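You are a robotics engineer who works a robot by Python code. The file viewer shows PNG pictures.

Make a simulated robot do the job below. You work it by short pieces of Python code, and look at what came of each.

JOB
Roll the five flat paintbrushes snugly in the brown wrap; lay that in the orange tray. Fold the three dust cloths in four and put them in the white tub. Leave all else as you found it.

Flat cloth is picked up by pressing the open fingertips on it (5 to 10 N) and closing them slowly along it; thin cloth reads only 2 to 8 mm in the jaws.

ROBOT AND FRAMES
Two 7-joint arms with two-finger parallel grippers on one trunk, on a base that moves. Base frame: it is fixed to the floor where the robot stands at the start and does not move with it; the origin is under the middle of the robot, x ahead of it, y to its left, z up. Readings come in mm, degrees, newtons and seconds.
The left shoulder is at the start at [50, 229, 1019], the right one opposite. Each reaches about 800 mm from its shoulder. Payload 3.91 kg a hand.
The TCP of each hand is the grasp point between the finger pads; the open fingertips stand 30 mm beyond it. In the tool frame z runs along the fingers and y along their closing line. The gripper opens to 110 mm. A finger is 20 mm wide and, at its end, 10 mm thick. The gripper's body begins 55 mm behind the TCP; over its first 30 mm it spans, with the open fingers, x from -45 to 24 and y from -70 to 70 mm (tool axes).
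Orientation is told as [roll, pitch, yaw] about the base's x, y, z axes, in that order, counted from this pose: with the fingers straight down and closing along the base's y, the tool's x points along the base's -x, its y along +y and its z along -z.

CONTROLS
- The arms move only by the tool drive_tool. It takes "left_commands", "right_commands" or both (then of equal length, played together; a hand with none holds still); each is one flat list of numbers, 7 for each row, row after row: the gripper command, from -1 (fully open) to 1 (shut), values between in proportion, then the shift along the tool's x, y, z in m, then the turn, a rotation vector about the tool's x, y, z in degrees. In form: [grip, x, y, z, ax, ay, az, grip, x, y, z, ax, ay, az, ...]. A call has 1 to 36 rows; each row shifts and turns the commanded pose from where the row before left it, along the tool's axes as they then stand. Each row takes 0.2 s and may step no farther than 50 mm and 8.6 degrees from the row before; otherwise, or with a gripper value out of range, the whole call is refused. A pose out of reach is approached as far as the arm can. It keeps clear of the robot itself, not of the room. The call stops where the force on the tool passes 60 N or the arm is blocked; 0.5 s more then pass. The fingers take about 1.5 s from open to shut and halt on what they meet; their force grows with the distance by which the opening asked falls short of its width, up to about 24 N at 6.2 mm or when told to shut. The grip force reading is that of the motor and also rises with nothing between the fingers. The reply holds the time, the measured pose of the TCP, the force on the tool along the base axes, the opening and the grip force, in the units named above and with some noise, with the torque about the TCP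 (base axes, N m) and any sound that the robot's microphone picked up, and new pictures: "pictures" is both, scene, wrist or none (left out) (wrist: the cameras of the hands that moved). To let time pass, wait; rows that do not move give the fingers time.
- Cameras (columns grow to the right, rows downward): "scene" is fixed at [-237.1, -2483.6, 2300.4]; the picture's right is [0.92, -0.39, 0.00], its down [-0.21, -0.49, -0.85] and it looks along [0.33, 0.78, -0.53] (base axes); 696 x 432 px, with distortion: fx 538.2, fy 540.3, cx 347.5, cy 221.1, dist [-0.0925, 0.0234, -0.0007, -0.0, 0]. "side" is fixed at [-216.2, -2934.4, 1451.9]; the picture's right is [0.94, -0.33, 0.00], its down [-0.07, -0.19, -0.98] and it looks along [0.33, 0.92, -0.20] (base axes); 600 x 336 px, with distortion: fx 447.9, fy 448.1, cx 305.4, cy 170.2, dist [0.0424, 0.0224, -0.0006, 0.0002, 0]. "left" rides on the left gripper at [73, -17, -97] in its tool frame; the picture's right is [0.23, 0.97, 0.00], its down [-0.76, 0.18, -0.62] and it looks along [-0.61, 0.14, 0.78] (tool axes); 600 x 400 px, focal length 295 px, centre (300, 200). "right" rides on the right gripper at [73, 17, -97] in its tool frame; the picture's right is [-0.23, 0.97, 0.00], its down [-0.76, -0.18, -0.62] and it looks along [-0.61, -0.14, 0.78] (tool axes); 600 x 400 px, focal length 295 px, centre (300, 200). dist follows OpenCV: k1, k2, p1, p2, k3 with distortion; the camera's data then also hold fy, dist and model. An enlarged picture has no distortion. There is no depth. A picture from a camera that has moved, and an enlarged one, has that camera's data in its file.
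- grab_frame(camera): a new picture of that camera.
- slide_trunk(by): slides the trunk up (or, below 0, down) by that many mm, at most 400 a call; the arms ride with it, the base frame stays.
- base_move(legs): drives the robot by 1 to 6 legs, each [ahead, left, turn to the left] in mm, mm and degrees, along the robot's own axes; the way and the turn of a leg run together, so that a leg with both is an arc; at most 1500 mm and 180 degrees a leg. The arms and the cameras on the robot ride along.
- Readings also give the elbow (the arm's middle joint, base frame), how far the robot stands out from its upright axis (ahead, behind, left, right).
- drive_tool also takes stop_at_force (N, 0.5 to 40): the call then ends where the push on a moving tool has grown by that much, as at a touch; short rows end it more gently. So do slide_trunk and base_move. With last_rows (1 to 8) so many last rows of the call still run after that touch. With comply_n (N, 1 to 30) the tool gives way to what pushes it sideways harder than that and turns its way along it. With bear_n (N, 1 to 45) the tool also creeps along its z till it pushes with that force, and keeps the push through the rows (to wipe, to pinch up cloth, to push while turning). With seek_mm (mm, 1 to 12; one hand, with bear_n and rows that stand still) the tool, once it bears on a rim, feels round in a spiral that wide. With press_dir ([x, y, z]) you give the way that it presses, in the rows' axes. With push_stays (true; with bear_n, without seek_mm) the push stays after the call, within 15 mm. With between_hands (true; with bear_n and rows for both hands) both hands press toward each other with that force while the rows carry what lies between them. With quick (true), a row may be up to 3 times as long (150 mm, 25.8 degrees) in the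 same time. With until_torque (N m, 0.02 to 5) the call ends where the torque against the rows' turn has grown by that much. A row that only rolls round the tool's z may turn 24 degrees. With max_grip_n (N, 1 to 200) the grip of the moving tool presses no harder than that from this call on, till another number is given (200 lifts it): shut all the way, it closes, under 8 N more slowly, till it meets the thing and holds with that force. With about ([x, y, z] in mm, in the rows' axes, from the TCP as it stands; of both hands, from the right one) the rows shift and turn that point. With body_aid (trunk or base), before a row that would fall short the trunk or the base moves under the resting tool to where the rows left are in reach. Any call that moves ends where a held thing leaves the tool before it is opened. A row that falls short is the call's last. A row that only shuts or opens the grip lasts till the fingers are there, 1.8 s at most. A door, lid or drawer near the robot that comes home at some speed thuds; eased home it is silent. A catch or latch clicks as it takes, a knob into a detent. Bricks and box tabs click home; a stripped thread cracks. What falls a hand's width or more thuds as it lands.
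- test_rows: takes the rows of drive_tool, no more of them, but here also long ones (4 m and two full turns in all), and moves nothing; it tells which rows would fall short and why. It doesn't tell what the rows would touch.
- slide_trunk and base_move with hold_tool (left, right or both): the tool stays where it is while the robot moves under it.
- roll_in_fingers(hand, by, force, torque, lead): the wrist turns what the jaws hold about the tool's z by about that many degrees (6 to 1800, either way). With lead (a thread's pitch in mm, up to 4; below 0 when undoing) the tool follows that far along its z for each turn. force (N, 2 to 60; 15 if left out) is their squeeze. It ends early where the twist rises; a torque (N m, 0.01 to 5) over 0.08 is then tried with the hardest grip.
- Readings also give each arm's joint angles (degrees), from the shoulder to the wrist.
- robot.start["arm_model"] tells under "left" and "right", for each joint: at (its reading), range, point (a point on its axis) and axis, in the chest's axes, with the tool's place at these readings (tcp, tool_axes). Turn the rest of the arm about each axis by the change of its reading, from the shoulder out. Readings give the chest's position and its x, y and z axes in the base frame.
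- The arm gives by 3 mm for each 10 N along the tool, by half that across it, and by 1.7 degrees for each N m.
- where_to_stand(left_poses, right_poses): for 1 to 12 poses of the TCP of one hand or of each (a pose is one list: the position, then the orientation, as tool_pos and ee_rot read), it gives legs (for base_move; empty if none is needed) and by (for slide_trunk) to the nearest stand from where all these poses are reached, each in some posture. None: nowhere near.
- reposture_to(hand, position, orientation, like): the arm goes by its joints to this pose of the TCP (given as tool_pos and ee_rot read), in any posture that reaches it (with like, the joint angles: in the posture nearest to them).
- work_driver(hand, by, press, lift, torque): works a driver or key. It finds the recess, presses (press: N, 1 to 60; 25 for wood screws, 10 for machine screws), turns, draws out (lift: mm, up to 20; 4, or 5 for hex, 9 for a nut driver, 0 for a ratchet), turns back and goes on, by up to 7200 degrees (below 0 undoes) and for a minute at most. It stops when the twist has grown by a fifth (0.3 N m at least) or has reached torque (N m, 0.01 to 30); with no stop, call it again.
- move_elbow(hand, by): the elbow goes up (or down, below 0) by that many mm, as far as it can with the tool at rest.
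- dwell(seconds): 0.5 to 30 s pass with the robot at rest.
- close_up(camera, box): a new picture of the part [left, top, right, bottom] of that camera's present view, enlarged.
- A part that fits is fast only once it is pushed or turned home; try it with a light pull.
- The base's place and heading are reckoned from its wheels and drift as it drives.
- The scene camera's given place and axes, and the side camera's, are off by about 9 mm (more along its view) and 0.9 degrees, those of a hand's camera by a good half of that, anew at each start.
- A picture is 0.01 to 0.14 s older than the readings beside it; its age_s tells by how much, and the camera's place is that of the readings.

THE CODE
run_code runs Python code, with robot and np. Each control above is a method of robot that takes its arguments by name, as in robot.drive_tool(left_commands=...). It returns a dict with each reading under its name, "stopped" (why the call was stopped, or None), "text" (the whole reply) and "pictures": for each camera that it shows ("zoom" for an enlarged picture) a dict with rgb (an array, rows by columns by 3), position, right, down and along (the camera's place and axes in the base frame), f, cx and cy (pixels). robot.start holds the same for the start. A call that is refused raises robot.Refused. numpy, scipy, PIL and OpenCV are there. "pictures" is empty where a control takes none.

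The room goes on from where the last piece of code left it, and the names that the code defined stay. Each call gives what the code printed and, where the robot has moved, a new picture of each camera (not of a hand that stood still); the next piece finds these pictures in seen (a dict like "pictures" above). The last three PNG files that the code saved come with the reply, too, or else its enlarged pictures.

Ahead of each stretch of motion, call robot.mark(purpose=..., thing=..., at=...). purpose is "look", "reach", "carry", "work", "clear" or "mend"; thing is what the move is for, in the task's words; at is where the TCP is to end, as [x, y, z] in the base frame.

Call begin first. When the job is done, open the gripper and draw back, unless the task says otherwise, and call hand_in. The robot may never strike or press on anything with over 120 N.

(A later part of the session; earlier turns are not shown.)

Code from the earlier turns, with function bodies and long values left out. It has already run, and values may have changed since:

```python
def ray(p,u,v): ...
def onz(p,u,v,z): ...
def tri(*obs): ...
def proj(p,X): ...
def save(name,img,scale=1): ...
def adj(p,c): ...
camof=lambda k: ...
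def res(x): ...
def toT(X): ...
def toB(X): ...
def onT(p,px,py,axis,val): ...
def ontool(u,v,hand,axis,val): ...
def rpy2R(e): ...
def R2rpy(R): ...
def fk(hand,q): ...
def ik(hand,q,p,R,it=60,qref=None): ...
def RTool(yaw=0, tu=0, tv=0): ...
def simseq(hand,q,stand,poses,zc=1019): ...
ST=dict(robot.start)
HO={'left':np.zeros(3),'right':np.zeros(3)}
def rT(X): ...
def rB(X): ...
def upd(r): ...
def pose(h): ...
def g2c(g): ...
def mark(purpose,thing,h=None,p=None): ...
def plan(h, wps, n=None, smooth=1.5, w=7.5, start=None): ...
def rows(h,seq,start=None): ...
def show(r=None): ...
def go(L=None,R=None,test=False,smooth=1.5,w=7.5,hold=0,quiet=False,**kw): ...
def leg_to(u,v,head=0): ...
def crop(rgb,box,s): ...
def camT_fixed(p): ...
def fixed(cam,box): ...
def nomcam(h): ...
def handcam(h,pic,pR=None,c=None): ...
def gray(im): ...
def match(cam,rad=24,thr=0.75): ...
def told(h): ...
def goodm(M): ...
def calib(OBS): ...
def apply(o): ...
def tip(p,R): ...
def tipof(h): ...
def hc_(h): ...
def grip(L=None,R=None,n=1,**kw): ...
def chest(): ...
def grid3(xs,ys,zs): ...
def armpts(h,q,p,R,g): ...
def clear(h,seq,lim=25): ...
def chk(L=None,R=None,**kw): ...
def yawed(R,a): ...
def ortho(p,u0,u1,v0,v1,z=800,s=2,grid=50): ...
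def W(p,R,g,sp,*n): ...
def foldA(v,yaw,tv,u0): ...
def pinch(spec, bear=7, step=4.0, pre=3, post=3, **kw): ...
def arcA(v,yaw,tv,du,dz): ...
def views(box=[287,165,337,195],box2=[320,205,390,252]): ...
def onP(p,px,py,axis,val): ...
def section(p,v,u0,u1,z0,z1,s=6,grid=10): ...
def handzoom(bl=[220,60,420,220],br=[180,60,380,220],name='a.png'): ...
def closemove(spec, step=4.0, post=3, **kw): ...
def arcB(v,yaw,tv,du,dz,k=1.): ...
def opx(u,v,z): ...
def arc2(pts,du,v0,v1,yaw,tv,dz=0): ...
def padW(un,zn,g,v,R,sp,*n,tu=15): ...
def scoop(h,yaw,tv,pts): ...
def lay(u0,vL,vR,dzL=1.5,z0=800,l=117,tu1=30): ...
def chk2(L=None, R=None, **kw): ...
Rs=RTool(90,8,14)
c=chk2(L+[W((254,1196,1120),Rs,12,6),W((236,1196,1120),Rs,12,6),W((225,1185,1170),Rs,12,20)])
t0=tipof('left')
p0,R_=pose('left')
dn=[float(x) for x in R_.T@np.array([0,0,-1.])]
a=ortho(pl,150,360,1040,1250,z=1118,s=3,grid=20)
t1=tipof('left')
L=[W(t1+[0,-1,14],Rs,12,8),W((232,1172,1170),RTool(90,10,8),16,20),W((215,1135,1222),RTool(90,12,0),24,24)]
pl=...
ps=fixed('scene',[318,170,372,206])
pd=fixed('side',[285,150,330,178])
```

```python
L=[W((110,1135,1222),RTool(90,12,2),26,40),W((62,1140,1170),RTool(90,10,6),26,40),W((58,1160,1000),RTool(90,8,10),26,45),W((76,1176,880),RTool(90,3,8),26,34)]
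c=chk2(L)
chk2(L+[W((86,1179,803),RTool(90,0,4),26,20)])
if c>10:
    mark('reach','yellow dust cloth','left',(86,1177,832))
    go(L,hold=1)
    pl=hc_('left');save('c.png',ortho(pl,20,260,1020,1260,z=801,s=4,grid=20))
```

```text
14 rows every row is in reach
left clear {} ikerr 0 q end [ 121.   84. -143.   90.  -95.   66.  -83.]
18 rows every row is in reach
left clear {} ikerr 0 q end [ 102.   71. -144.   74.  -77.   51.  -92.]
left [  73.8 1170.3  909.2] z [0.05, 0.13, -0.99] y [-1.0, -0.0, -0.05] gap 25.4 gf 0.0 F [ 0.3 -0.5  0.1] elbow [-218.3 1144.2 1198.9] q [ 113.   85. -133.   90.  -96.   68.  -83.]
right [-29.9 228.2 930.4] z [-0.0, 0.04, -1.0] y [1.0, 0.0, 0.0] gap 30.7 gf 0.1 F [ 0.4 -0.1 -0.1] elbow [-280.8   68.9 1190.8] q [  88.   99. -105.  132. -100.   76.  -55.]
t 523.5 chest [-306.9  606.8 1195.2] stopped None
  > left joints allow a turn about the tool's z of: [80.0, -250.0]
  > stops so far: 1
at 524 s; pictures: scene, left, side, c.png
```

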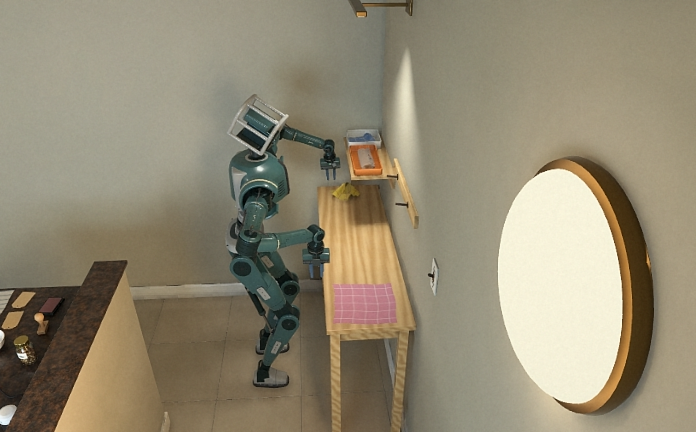

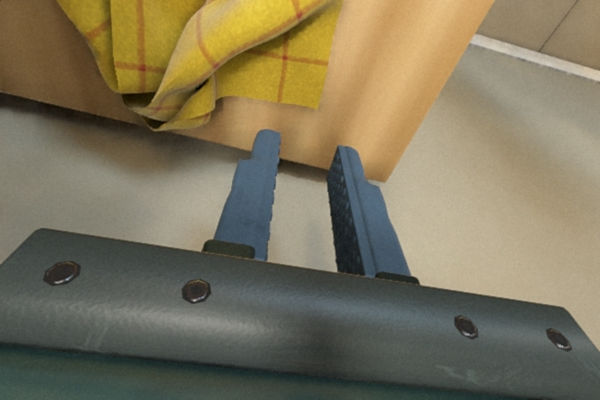

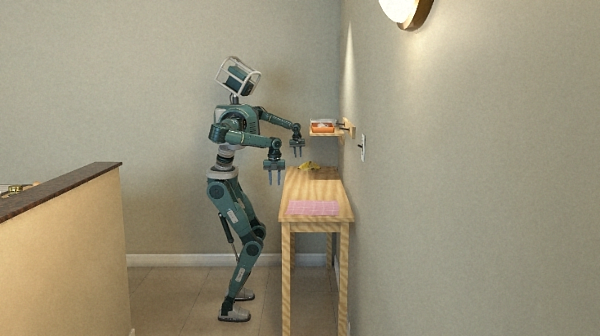

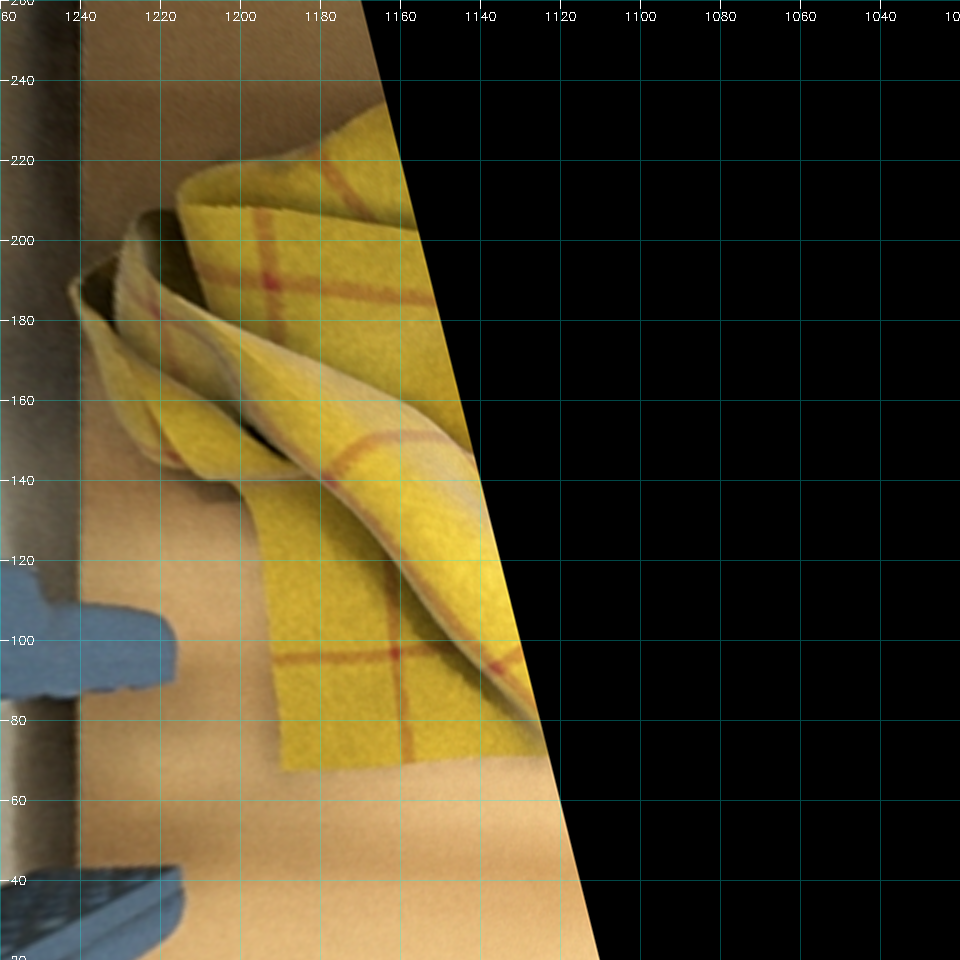

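```python
Ry=RTool(93.5,0,1)
L=[W((79.3,1177,825),Ry,26,25),W((79.3,1177,805),Ry,26,10)]
c=chk2(L)
if c>10:
    mark('reach','yellow dust cloth','left',(79.3,1177,831))
    go(L,quiet=True,hold=1);show()
    pl=hc_('left');save('c.png',ortho(pl,30,150,1130,1230,z=800.5,s=7,grid=10))
```

```text
6 rows every row is in reach
left clear {} ikerr 0 q end [  98.   75. -136.   75.  -77.   54.  -92.]
left [  79.8 1176.   834.3] z [0.0, 0.02, -1.0] y [-1.0, -0.05, -0.0] gap 25.4 gf 0.1 F [ 0.2 -0.7  0. ] elbow [-166.8 1133.  1189.1] q [  97.   75. -133.   75.  -78.   55.  -92.]
right [-29.9 228.2 930.2] z [-0.0, 0.04, -1.0] y [1.0, 0.0, 0.0] gap 30.7 gf 0.1 F [ 0.5 -0.3 -0.1] elbow [-281.7   68.6 1187. ] q [  88.   99. -105.  132.  -99.   77.  -55.]
t 525.2 chest [-306.8  606.8 1191.7] stopped None
at 525 s; pictures: scene, left, side, c.png
```

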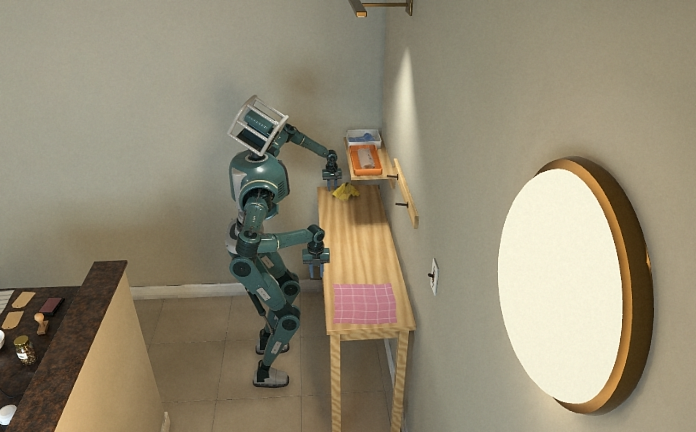

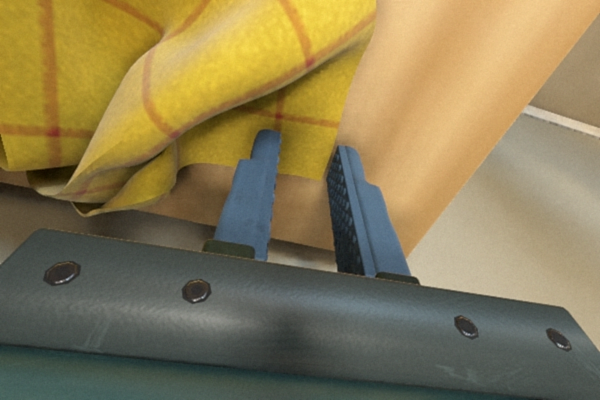

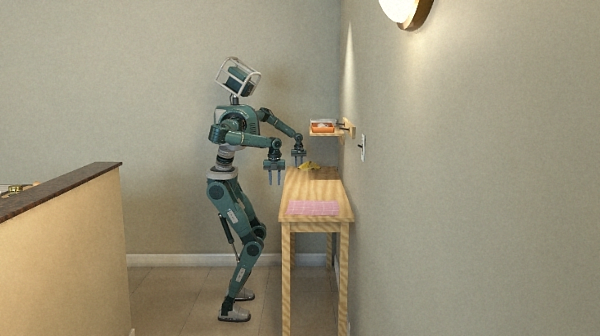

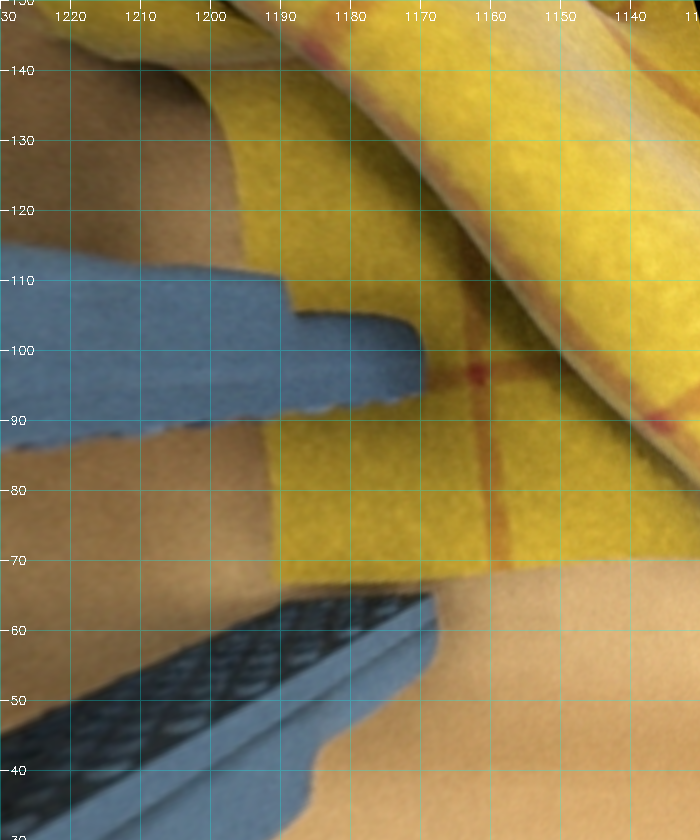

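```python
mark('reach','yellow dust cloth','left',(90,1177,830))
pinch({'left':(0.998,0.061,0)},bear=7,pre=4,post=2,max_grip_n=22)
z=robot.close_up(camera='left',box=[200,60,420,220])['pictures']['zoom'];save('a.png',z['rgb'],1.4)
```

```text
left [  90.2 1177.   830.9] z [0.01, 0.02, -1.0] y [-1.0, -0.06, -0.01] gap 2.5 gf 23.9 F [-1.8 -0.6  6.8] elbow [-154.7 1128.9 1187. ] q [  95.   73. -132.   72.  -76.   54.  -93.]
right [-30.2 227.8 930.1] z [-0.0, 0.04, -1.0] y [1.0, 0.0, 0.0] gap 30.7 gf 0.1 F [0.6 0.  0.2] elbow [-281.7   68.6 1187. ] q [  88.   99. -105.  132.  -99.   77.  -55.]
t 527.8 chest [-307.5  606.5 1191.8] stopped None
  > left joints allow a turn about the tool's z of: [80.0, -260.0]
  > stops so far: 1
left tip [  90.4 1177.5  800.9]
at 528 s; pictures: scene, left, side, a.png
```

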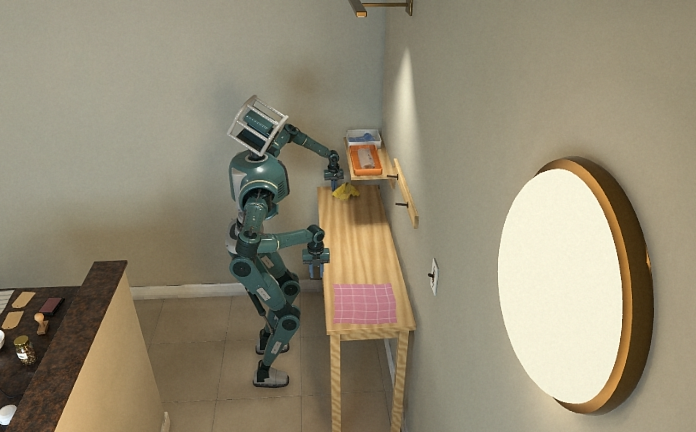

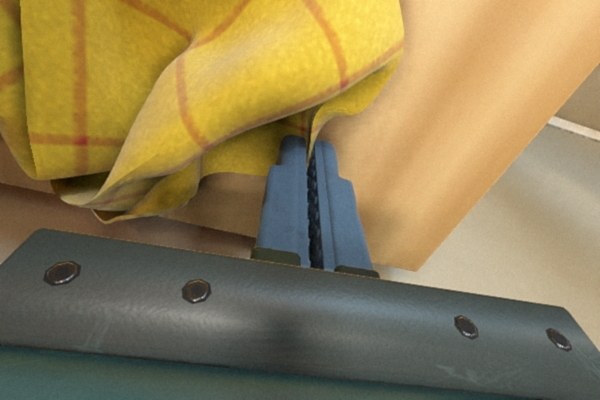

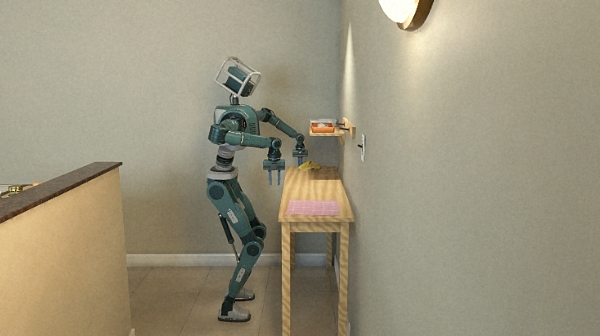

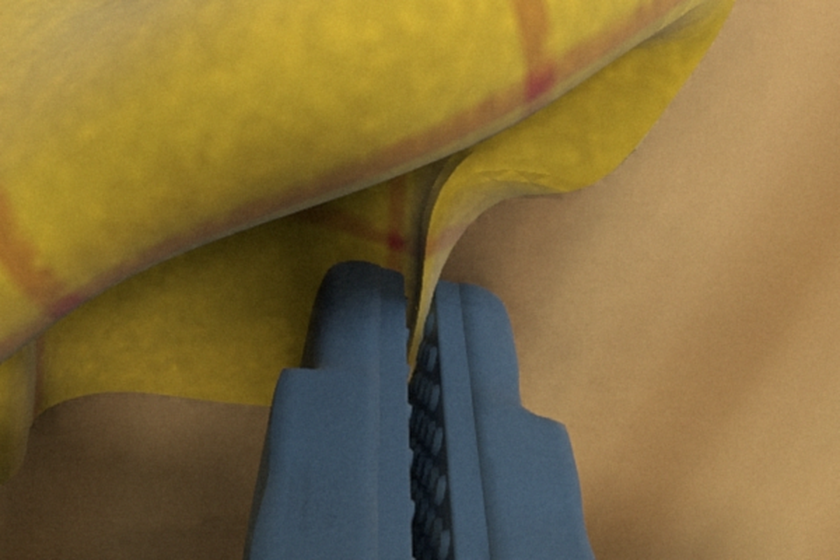

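```python
L=[W((84,1170,840),RTool(93,3,2),0,16),W((62,1120,940),RTool(90,6,4),0,34),W((45,960,1080),RTool(90,6,2),0,42),W((58,770,1175),RTool(90,4,0),0,40),W((70,690,1190),RTool(90,2,-4),0,24)]
c=chk2(L)
if c>10:
    mark('carry','yellow dust cloth','left',(70,692,1220))
    go(L,hold=4)
    ps=fixed('scene',[290,130,400,270]);pd=fixed('side',[260,95,350,205])
    a=section(pd,690,-80,220,780,1240,s=2.2,grid=20);b=section(ps,690,-80,220,780,1240,s=2.2,grid=20)
    save('a.png',np.hstack([a,b]))
    pl=hc_('left');save('b.png',pl['rgb'],2)
    pr=hc_('right');save('c.png',pr['rgb'],2)
```

```text
22 rows every row is in reach
left clear {} ikerr 0 q end [ 132.   32. -100.  104.  -53.   90.  -20.]
left [  69.6  691.9 1216.9] z [0.03, -0.07, -1.0] y [-1.0, 0.0, -0.03] gap 2.5 gf 24.0 F [ 0.2 -0.5 -0.1] elbow [ -39.   986.2 1352.1] q [126.  32. -93. 104. -56.  94. -17.]
right [-29.8 228.3 930.3] z [-0.0, 0.04, -1.0] y [1.0, 0.0, 0.0] gap 30.7 gf 0.0 F [0.5 0.1 0.1] elbow [-281.8   68.4 1186. ] q [  89.   99. -105.  132.  -99.   77.  -55.]
t 533.1 chest [-306.9  606.8 1190.8] stopped None
  > left joints allow a turn about the tool's z of: [160.0, -220.0]
  > stops so far: 1
at 535 s; pictures: scene, left, side, a.png, b.png, c.png
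```

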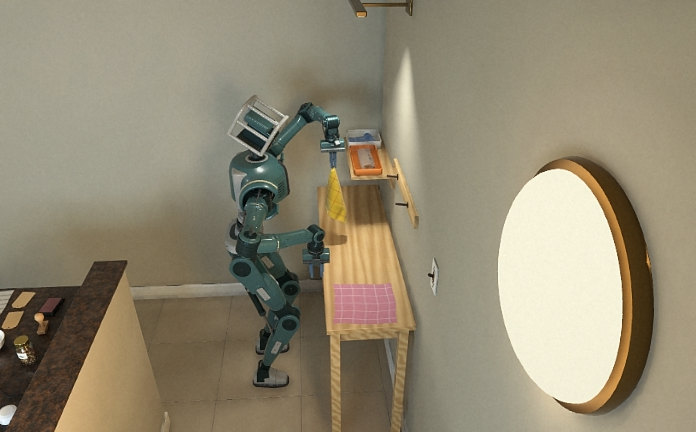

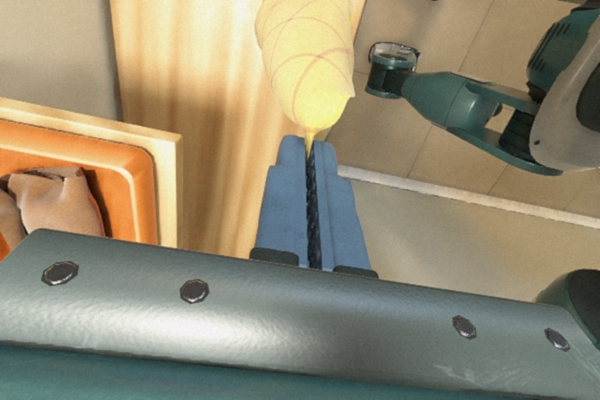

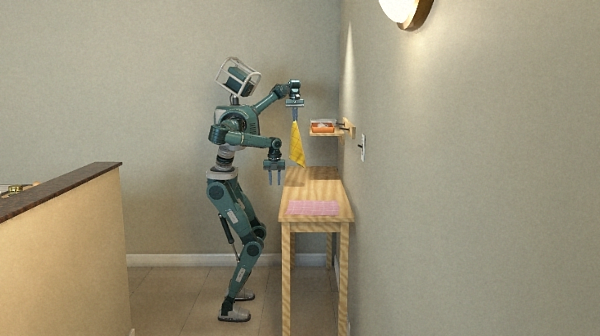

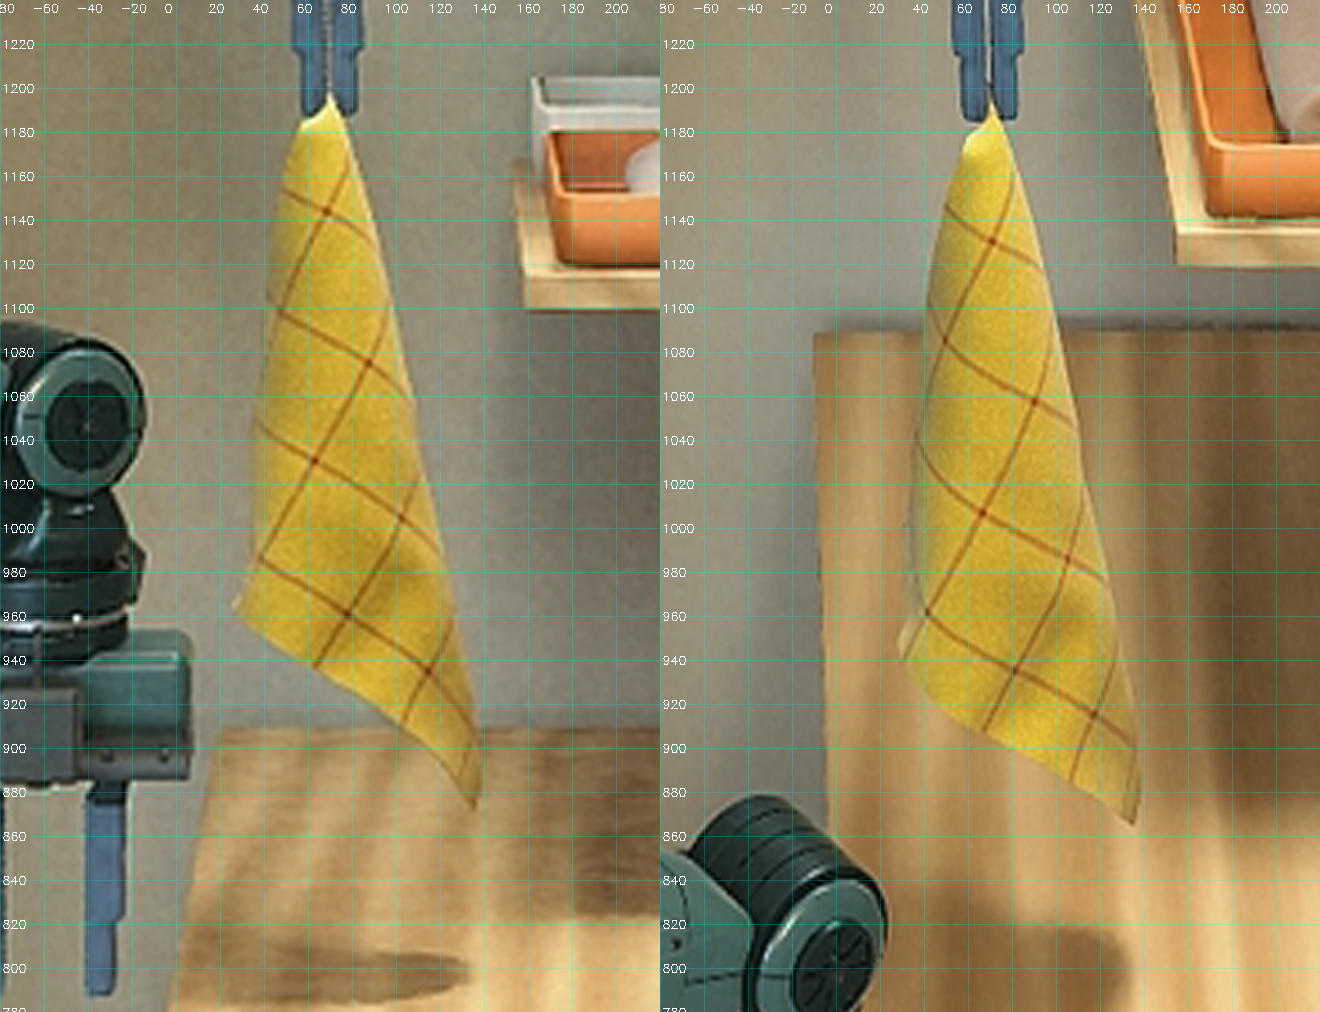

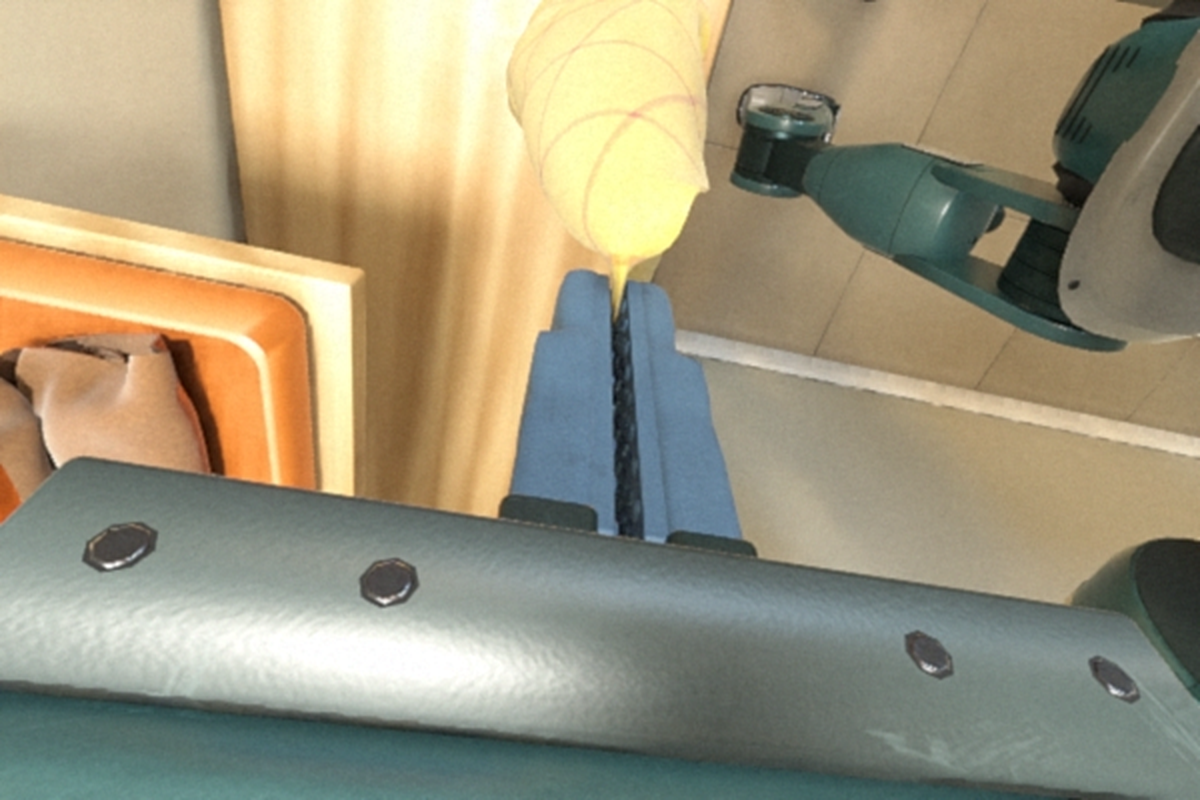

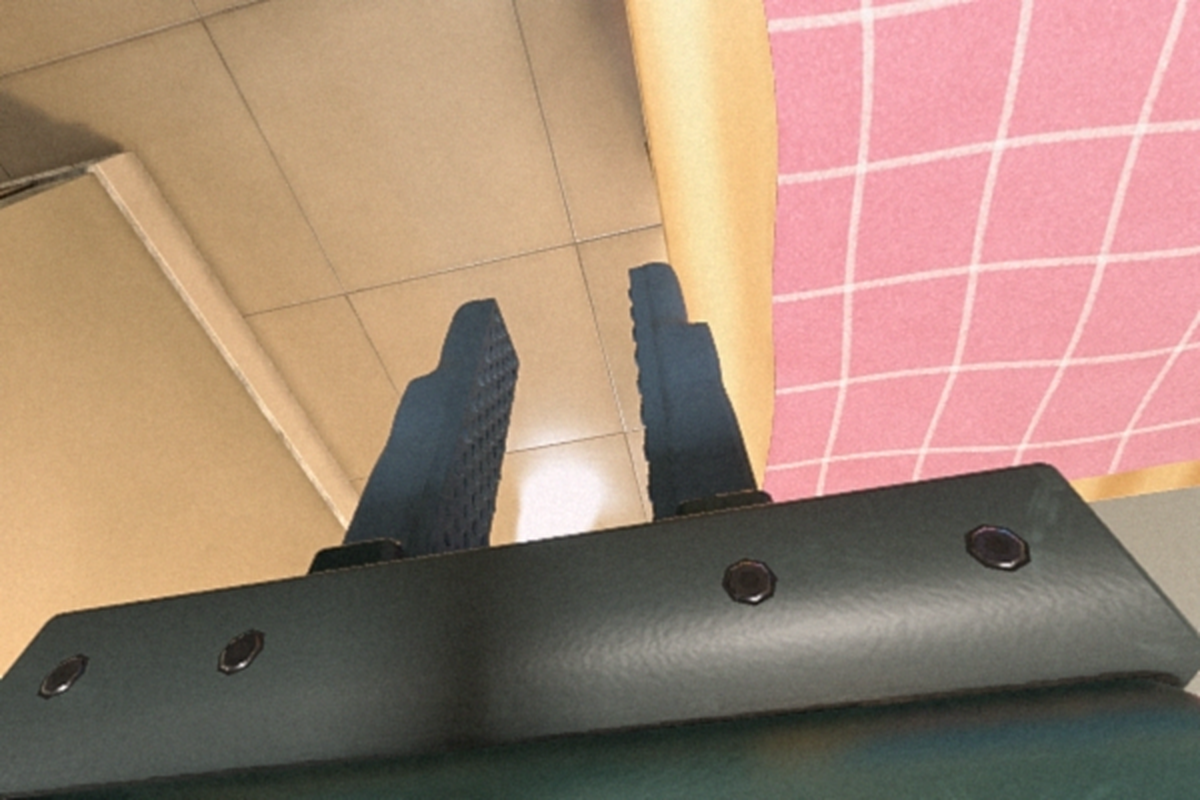

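```python
ps=fixed('scene',[318,192,358,228]);pd=fixed('side',[282,138,314,172])
zl=robot.close_up(camera='left',box=[230,0,400,150])['pictures']['zoom'];pl=handcam('left',zl)
print(ps['rgb'].shape,pd['rgb'].shape,pl['rgb'].shape)
save('a.png',ps['rgb'],2);save('b.png',pd['rgb'],2.4)
im=pl['rgb'].astype(float);im=np.clip((im/255)**2.5*255,0,255).astype(np.uint8);save('c.png',im,2)
```

```text
(434, 696, 3) (332, 600, 3) (400, 600, 3)
at 537 s; pictures: a.png, b.png, c.png
```

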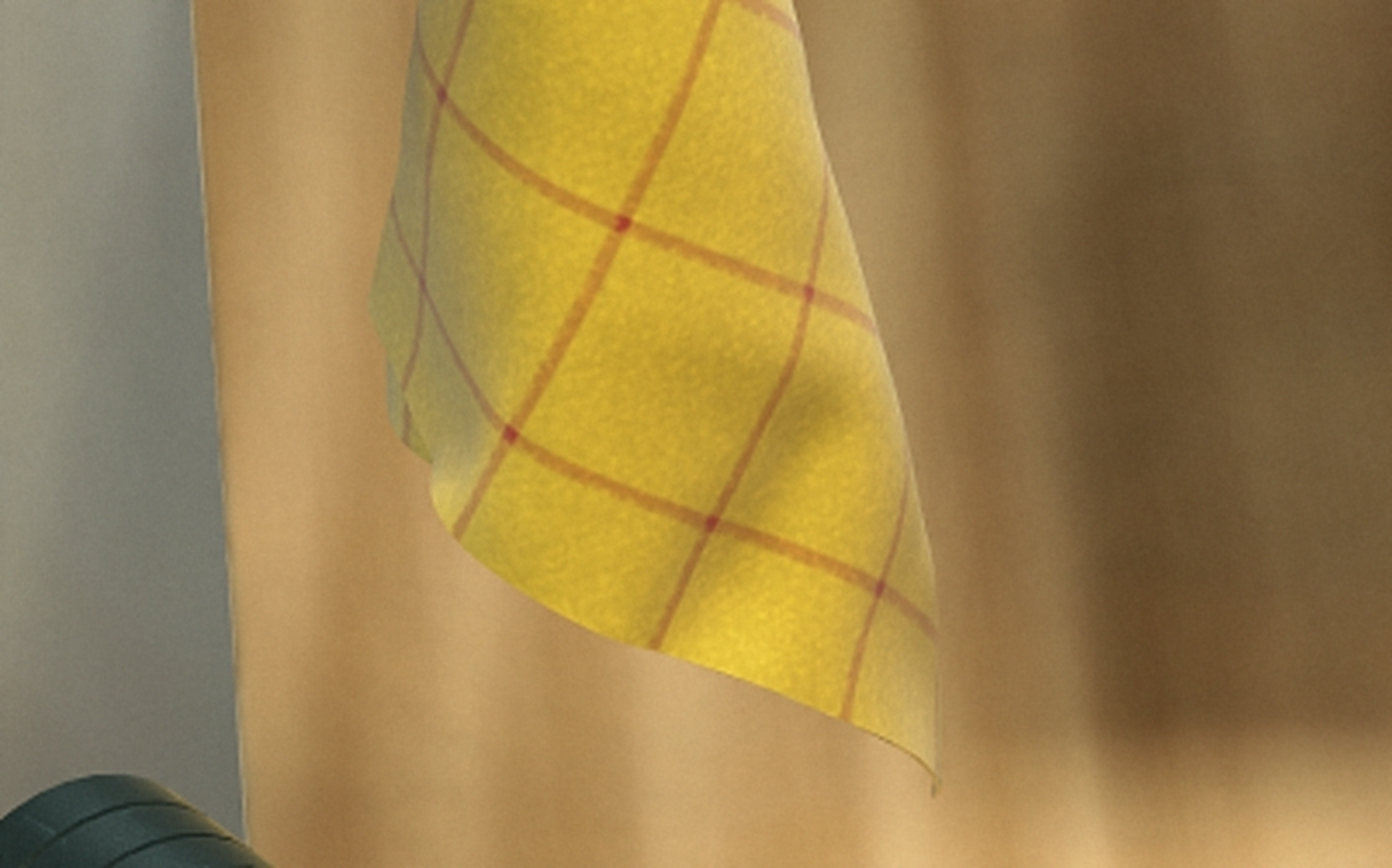

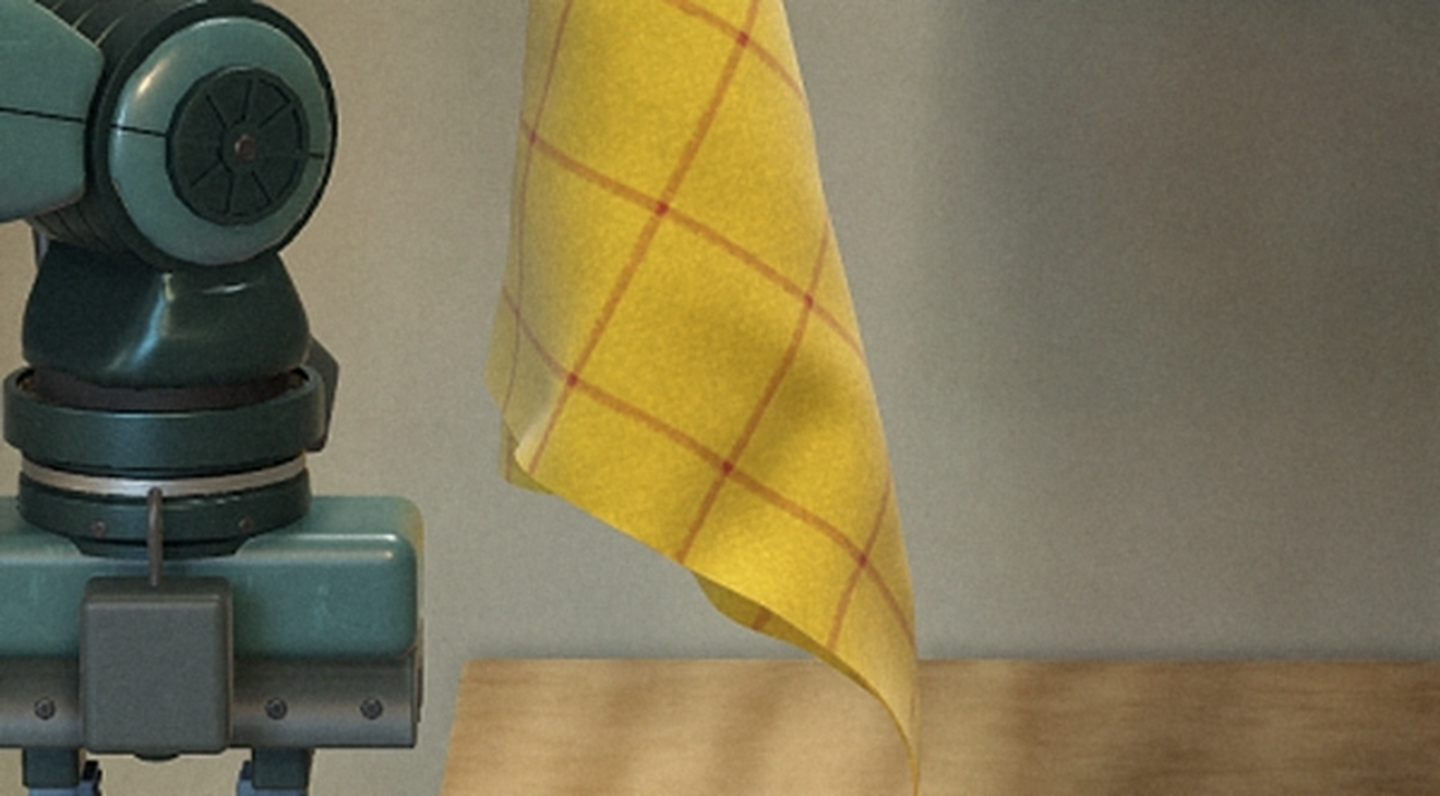

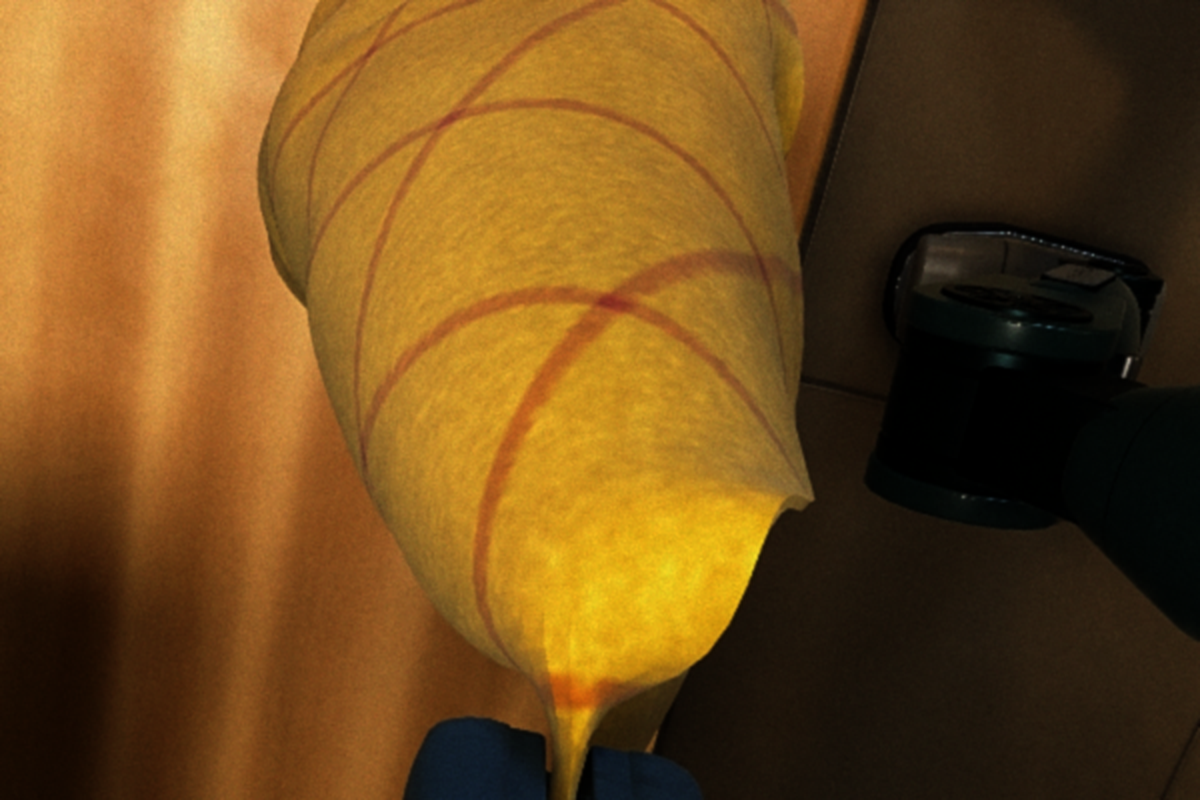

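```python
pts={'B':((370,305),(485,375)),'P1':((422,284),(517,314)),'P2':((510,434),(572,380)),'P3':((711,522),(727,466)),'P4':((880,588),(863,560)),'Q1':((441,94),(531,137)),'Q2':((622,223),(662,208)),'Q3':((808,292),(809,299)),
'E1':((404,386),(504,413)),'E2':((457,538),(531,470)),'E3':((655,649),(682,562)),'A1':((391,200),(502,290)),'Dx':((405,443),(508,483))}
for k,(a,b) in pts.items():
    X,e=tri((ps,a[0]/2-.25,a[1]/2-.25),(pd,b[0]/2.4-.3,b[1]/2.4-.3));print(k,np.round(X),e,'left px',np.round(proj(pl,X[None])[0]*2))
print(tri((ps,370/2,305/2),(pd,485/2.4,375/2.4),(pl,813/2,499/2)))
print(tipof('left'))
```

```text
B [ 25. 696. 984.] [0.1, 0.1] left px [753. 467.]
P1 [  35.  666. 1006.] [0.0, 0.0] left px [766. 318.]
P2 [ 50. 622. 996.] [0.1, 0.1] left px [753.   9.]
P3 [ 90. 623. 973.] [0.1, 0.1] left px [524. -46.]
P4 [125. 642. 945.] [0.1, 0.1] left px [330.  23.]
Q1 [  39.  658. 1054.] [0.0, 0.0] left px [794. 304.]
Q2 [  73.  628. 1040.] [0.2, 0.2] left px [624.  13.]
Q3 [ 111.  644. 1014.] [0.2, 0.2] left px [369.  63.]
E1 [ 31. 673. 978.] [0.1, 0.1] left px [757. 337.]
E2 [ 39. 622. 972.] [0.2, 0.2] left px [794.  25.]
E3 [ 78. 614. 950.] [0.4, 0.4] left px [596. -84.]
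A1 [  30.  700. 1007.] [0.1, 0.1] left px [737. 509.]
Dx [ 31. 687. 957.] [0.1, 0.1] left px [725. 384.]
(array([ 20.7, 697.9, 984.9]), [4.6, 4.7, 9.2])
[  70.5  689.9 1187. ]
at 537 s; pictures: none, as the robot has not moved
```

```python
L=[W((130,590,1180),RTool(125,6,-6),0,26),W((190,505,1140),RTool(155,9,-8),0,18)]
c=chk2(L)
L2=L+[W((185,525,1090),RTool(155,9,-10),0,20),W((160,610,990),RTool(150,9,-16),0,26),W((125,730,900),RTool(125,8,-22),0,26),W((100,830,865),RTool(105,6,-24),0,22)]
chk2(L2)
if c>10:
    mark('carry','yellow dust cloth','left',(185,509,1170))
    go(L,hold=4)
    ps=fixed('scene',[300,140,410,280]);pd=fixed('side',[270,105,360,215])
    a=section(pd,505,50,350,780,1200,s=2.4,grid=20);b=section(ps,505,50,350,780,1200,s=2.4,grid=20)
    save('a.png',np.hstack([a,b]))
    pl=hc_('left');save('b.png',pl['rgb'],2)
```

```text
13 rows every row is in reach
left clear {} ikerr 0 q end [ 122.   -4. -106.   65.  -58.   78.   38.]
32 rows every row is in reach
left clear {('body', 'shelf'): (6, 21), ('wrist', 'shelf'): (9, 23), ('neck', 'shelf'): (3, 22), ('wrist', 'trayF'): (20, 23), ('wrist', 'trayR'): (20, 23), ('neck', 'trayF'): (23, 22), ('neck', 'trayR'): (23, 22), ('cam', 'shelf'): (9, 24)} ikerr 0 q end [ 102.   63. -129.  113.  -79.   41.  -39.]
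left [ 184.6  509.3 1169.2] z [0.15, -0.14, -0.98] y [-0.44, -0.89, 0.06] gap 2.5 gf 24.0 F [ 0.2 -0.7 -0.2] elbow [   8.5  800.7 1352. ] q [ 121.   -3. -106.   66.  -60.   77.   39.]
right [-29.9 228.2 930.2] z [-0.0, 0.04, -1.0] y [1.0, 0.0, 0.0] gap 30.7 gf 0.1 F [-0.1  0.2  0.4] elbow [-279.5   68.3 1194. ] q [  88.   99. -106.  132. -100.   75.  -55.]
t 540.0 chest [-306.9  606.8 1198.6] stopped None
  > left joints allow a turn about the tool's z of: [210.0, -160.0]
  > stops so far: 1
at 541 s; pictures: scene, left, side, a.png, b.png
```

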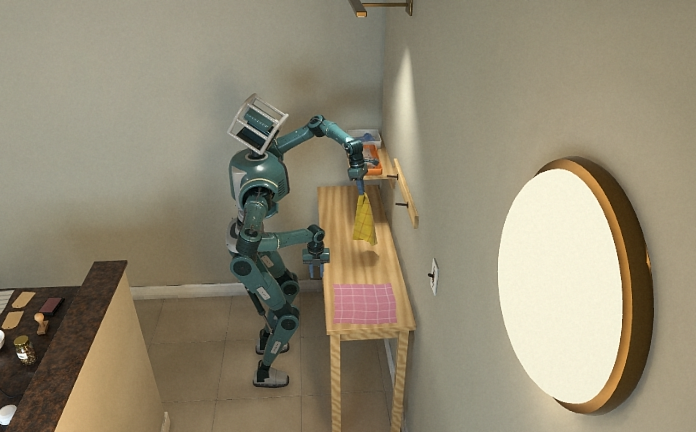

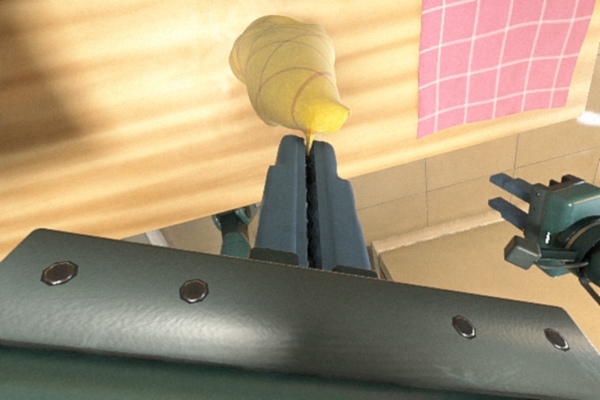

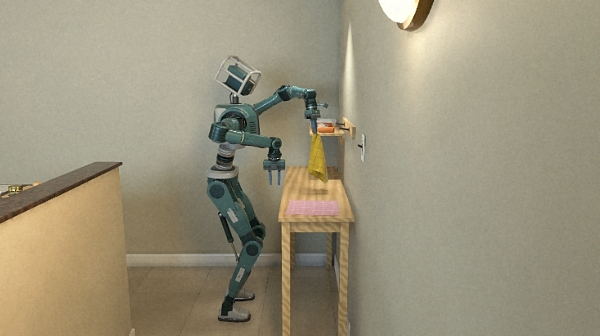

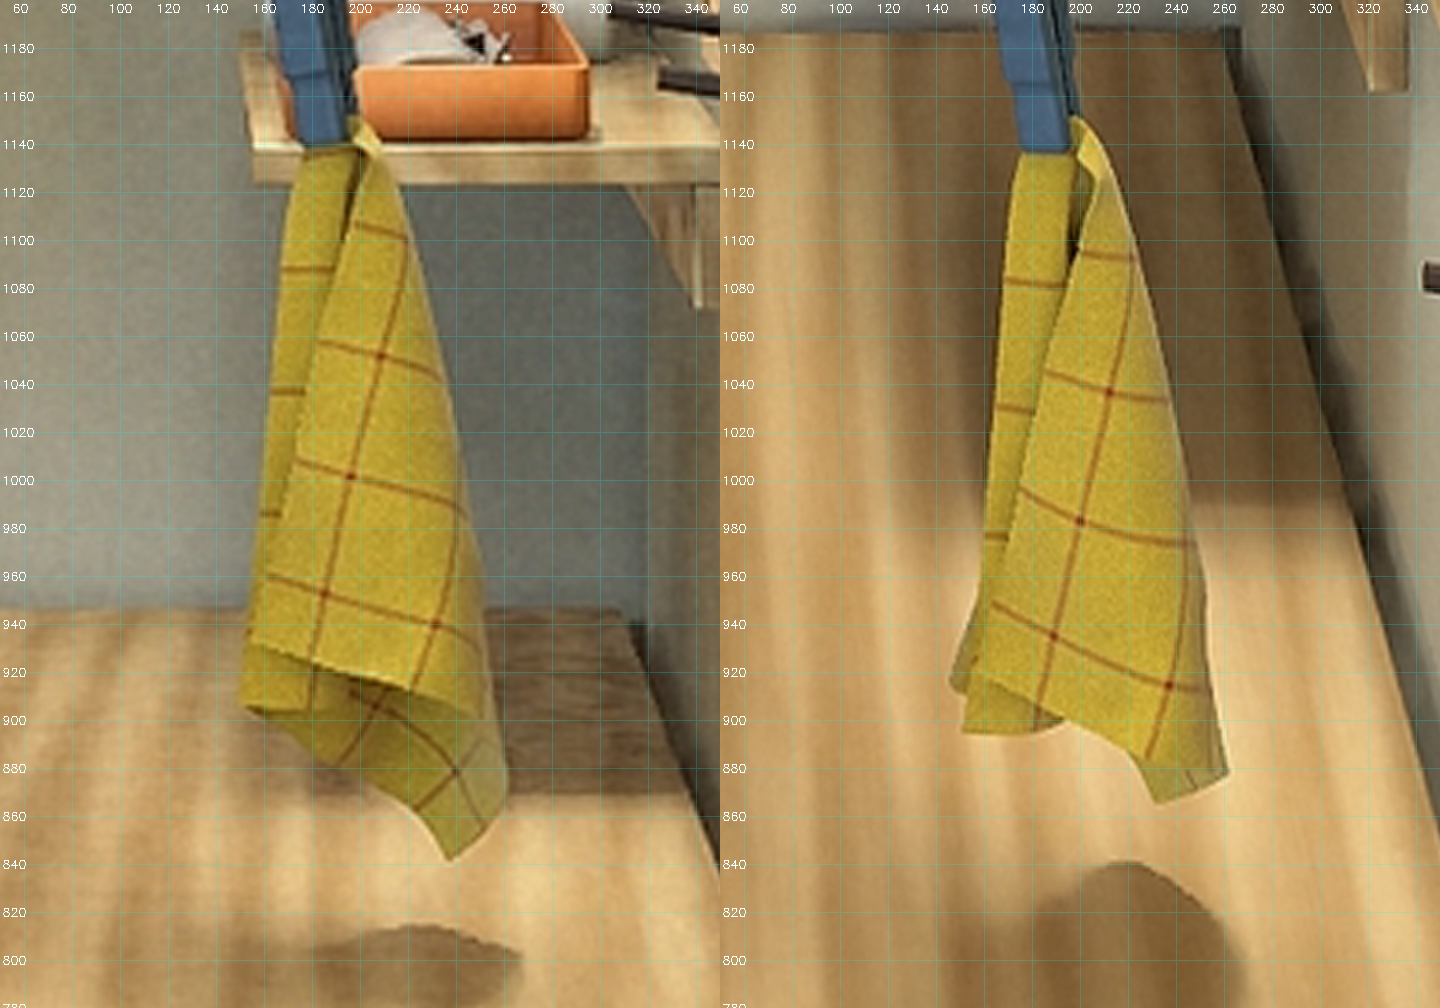

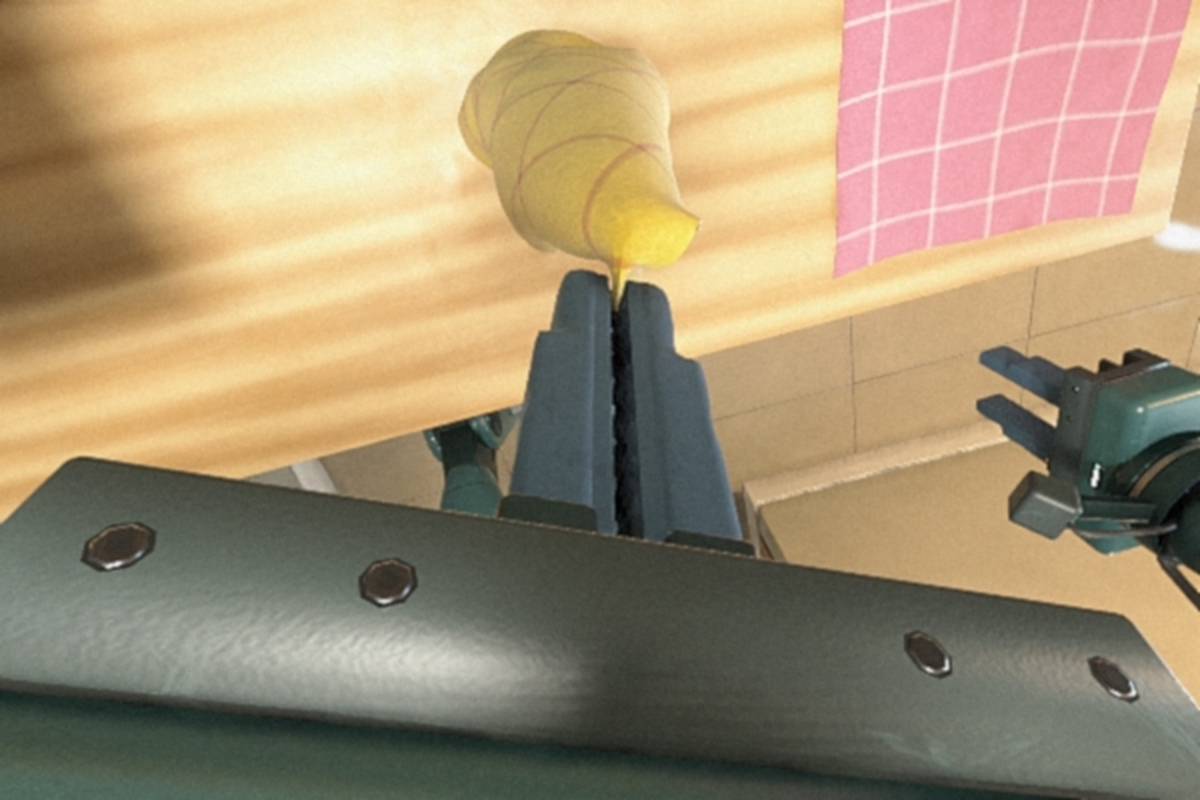

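```python
cB=proj(fixed('scene',[0,0,696,432]),np.array([[190,470,930.]]))[0];print(cB)
ps=fixed('scene',[344,216,384,248]);pd=fixed('side',[302,160,334,186])
save('a.png',ps['rgb'],2);save('b.png',pd['rgb'],2.4)
```

```text
[361.4 237. ]
at 542 s; pictures: a.png, b.png
```

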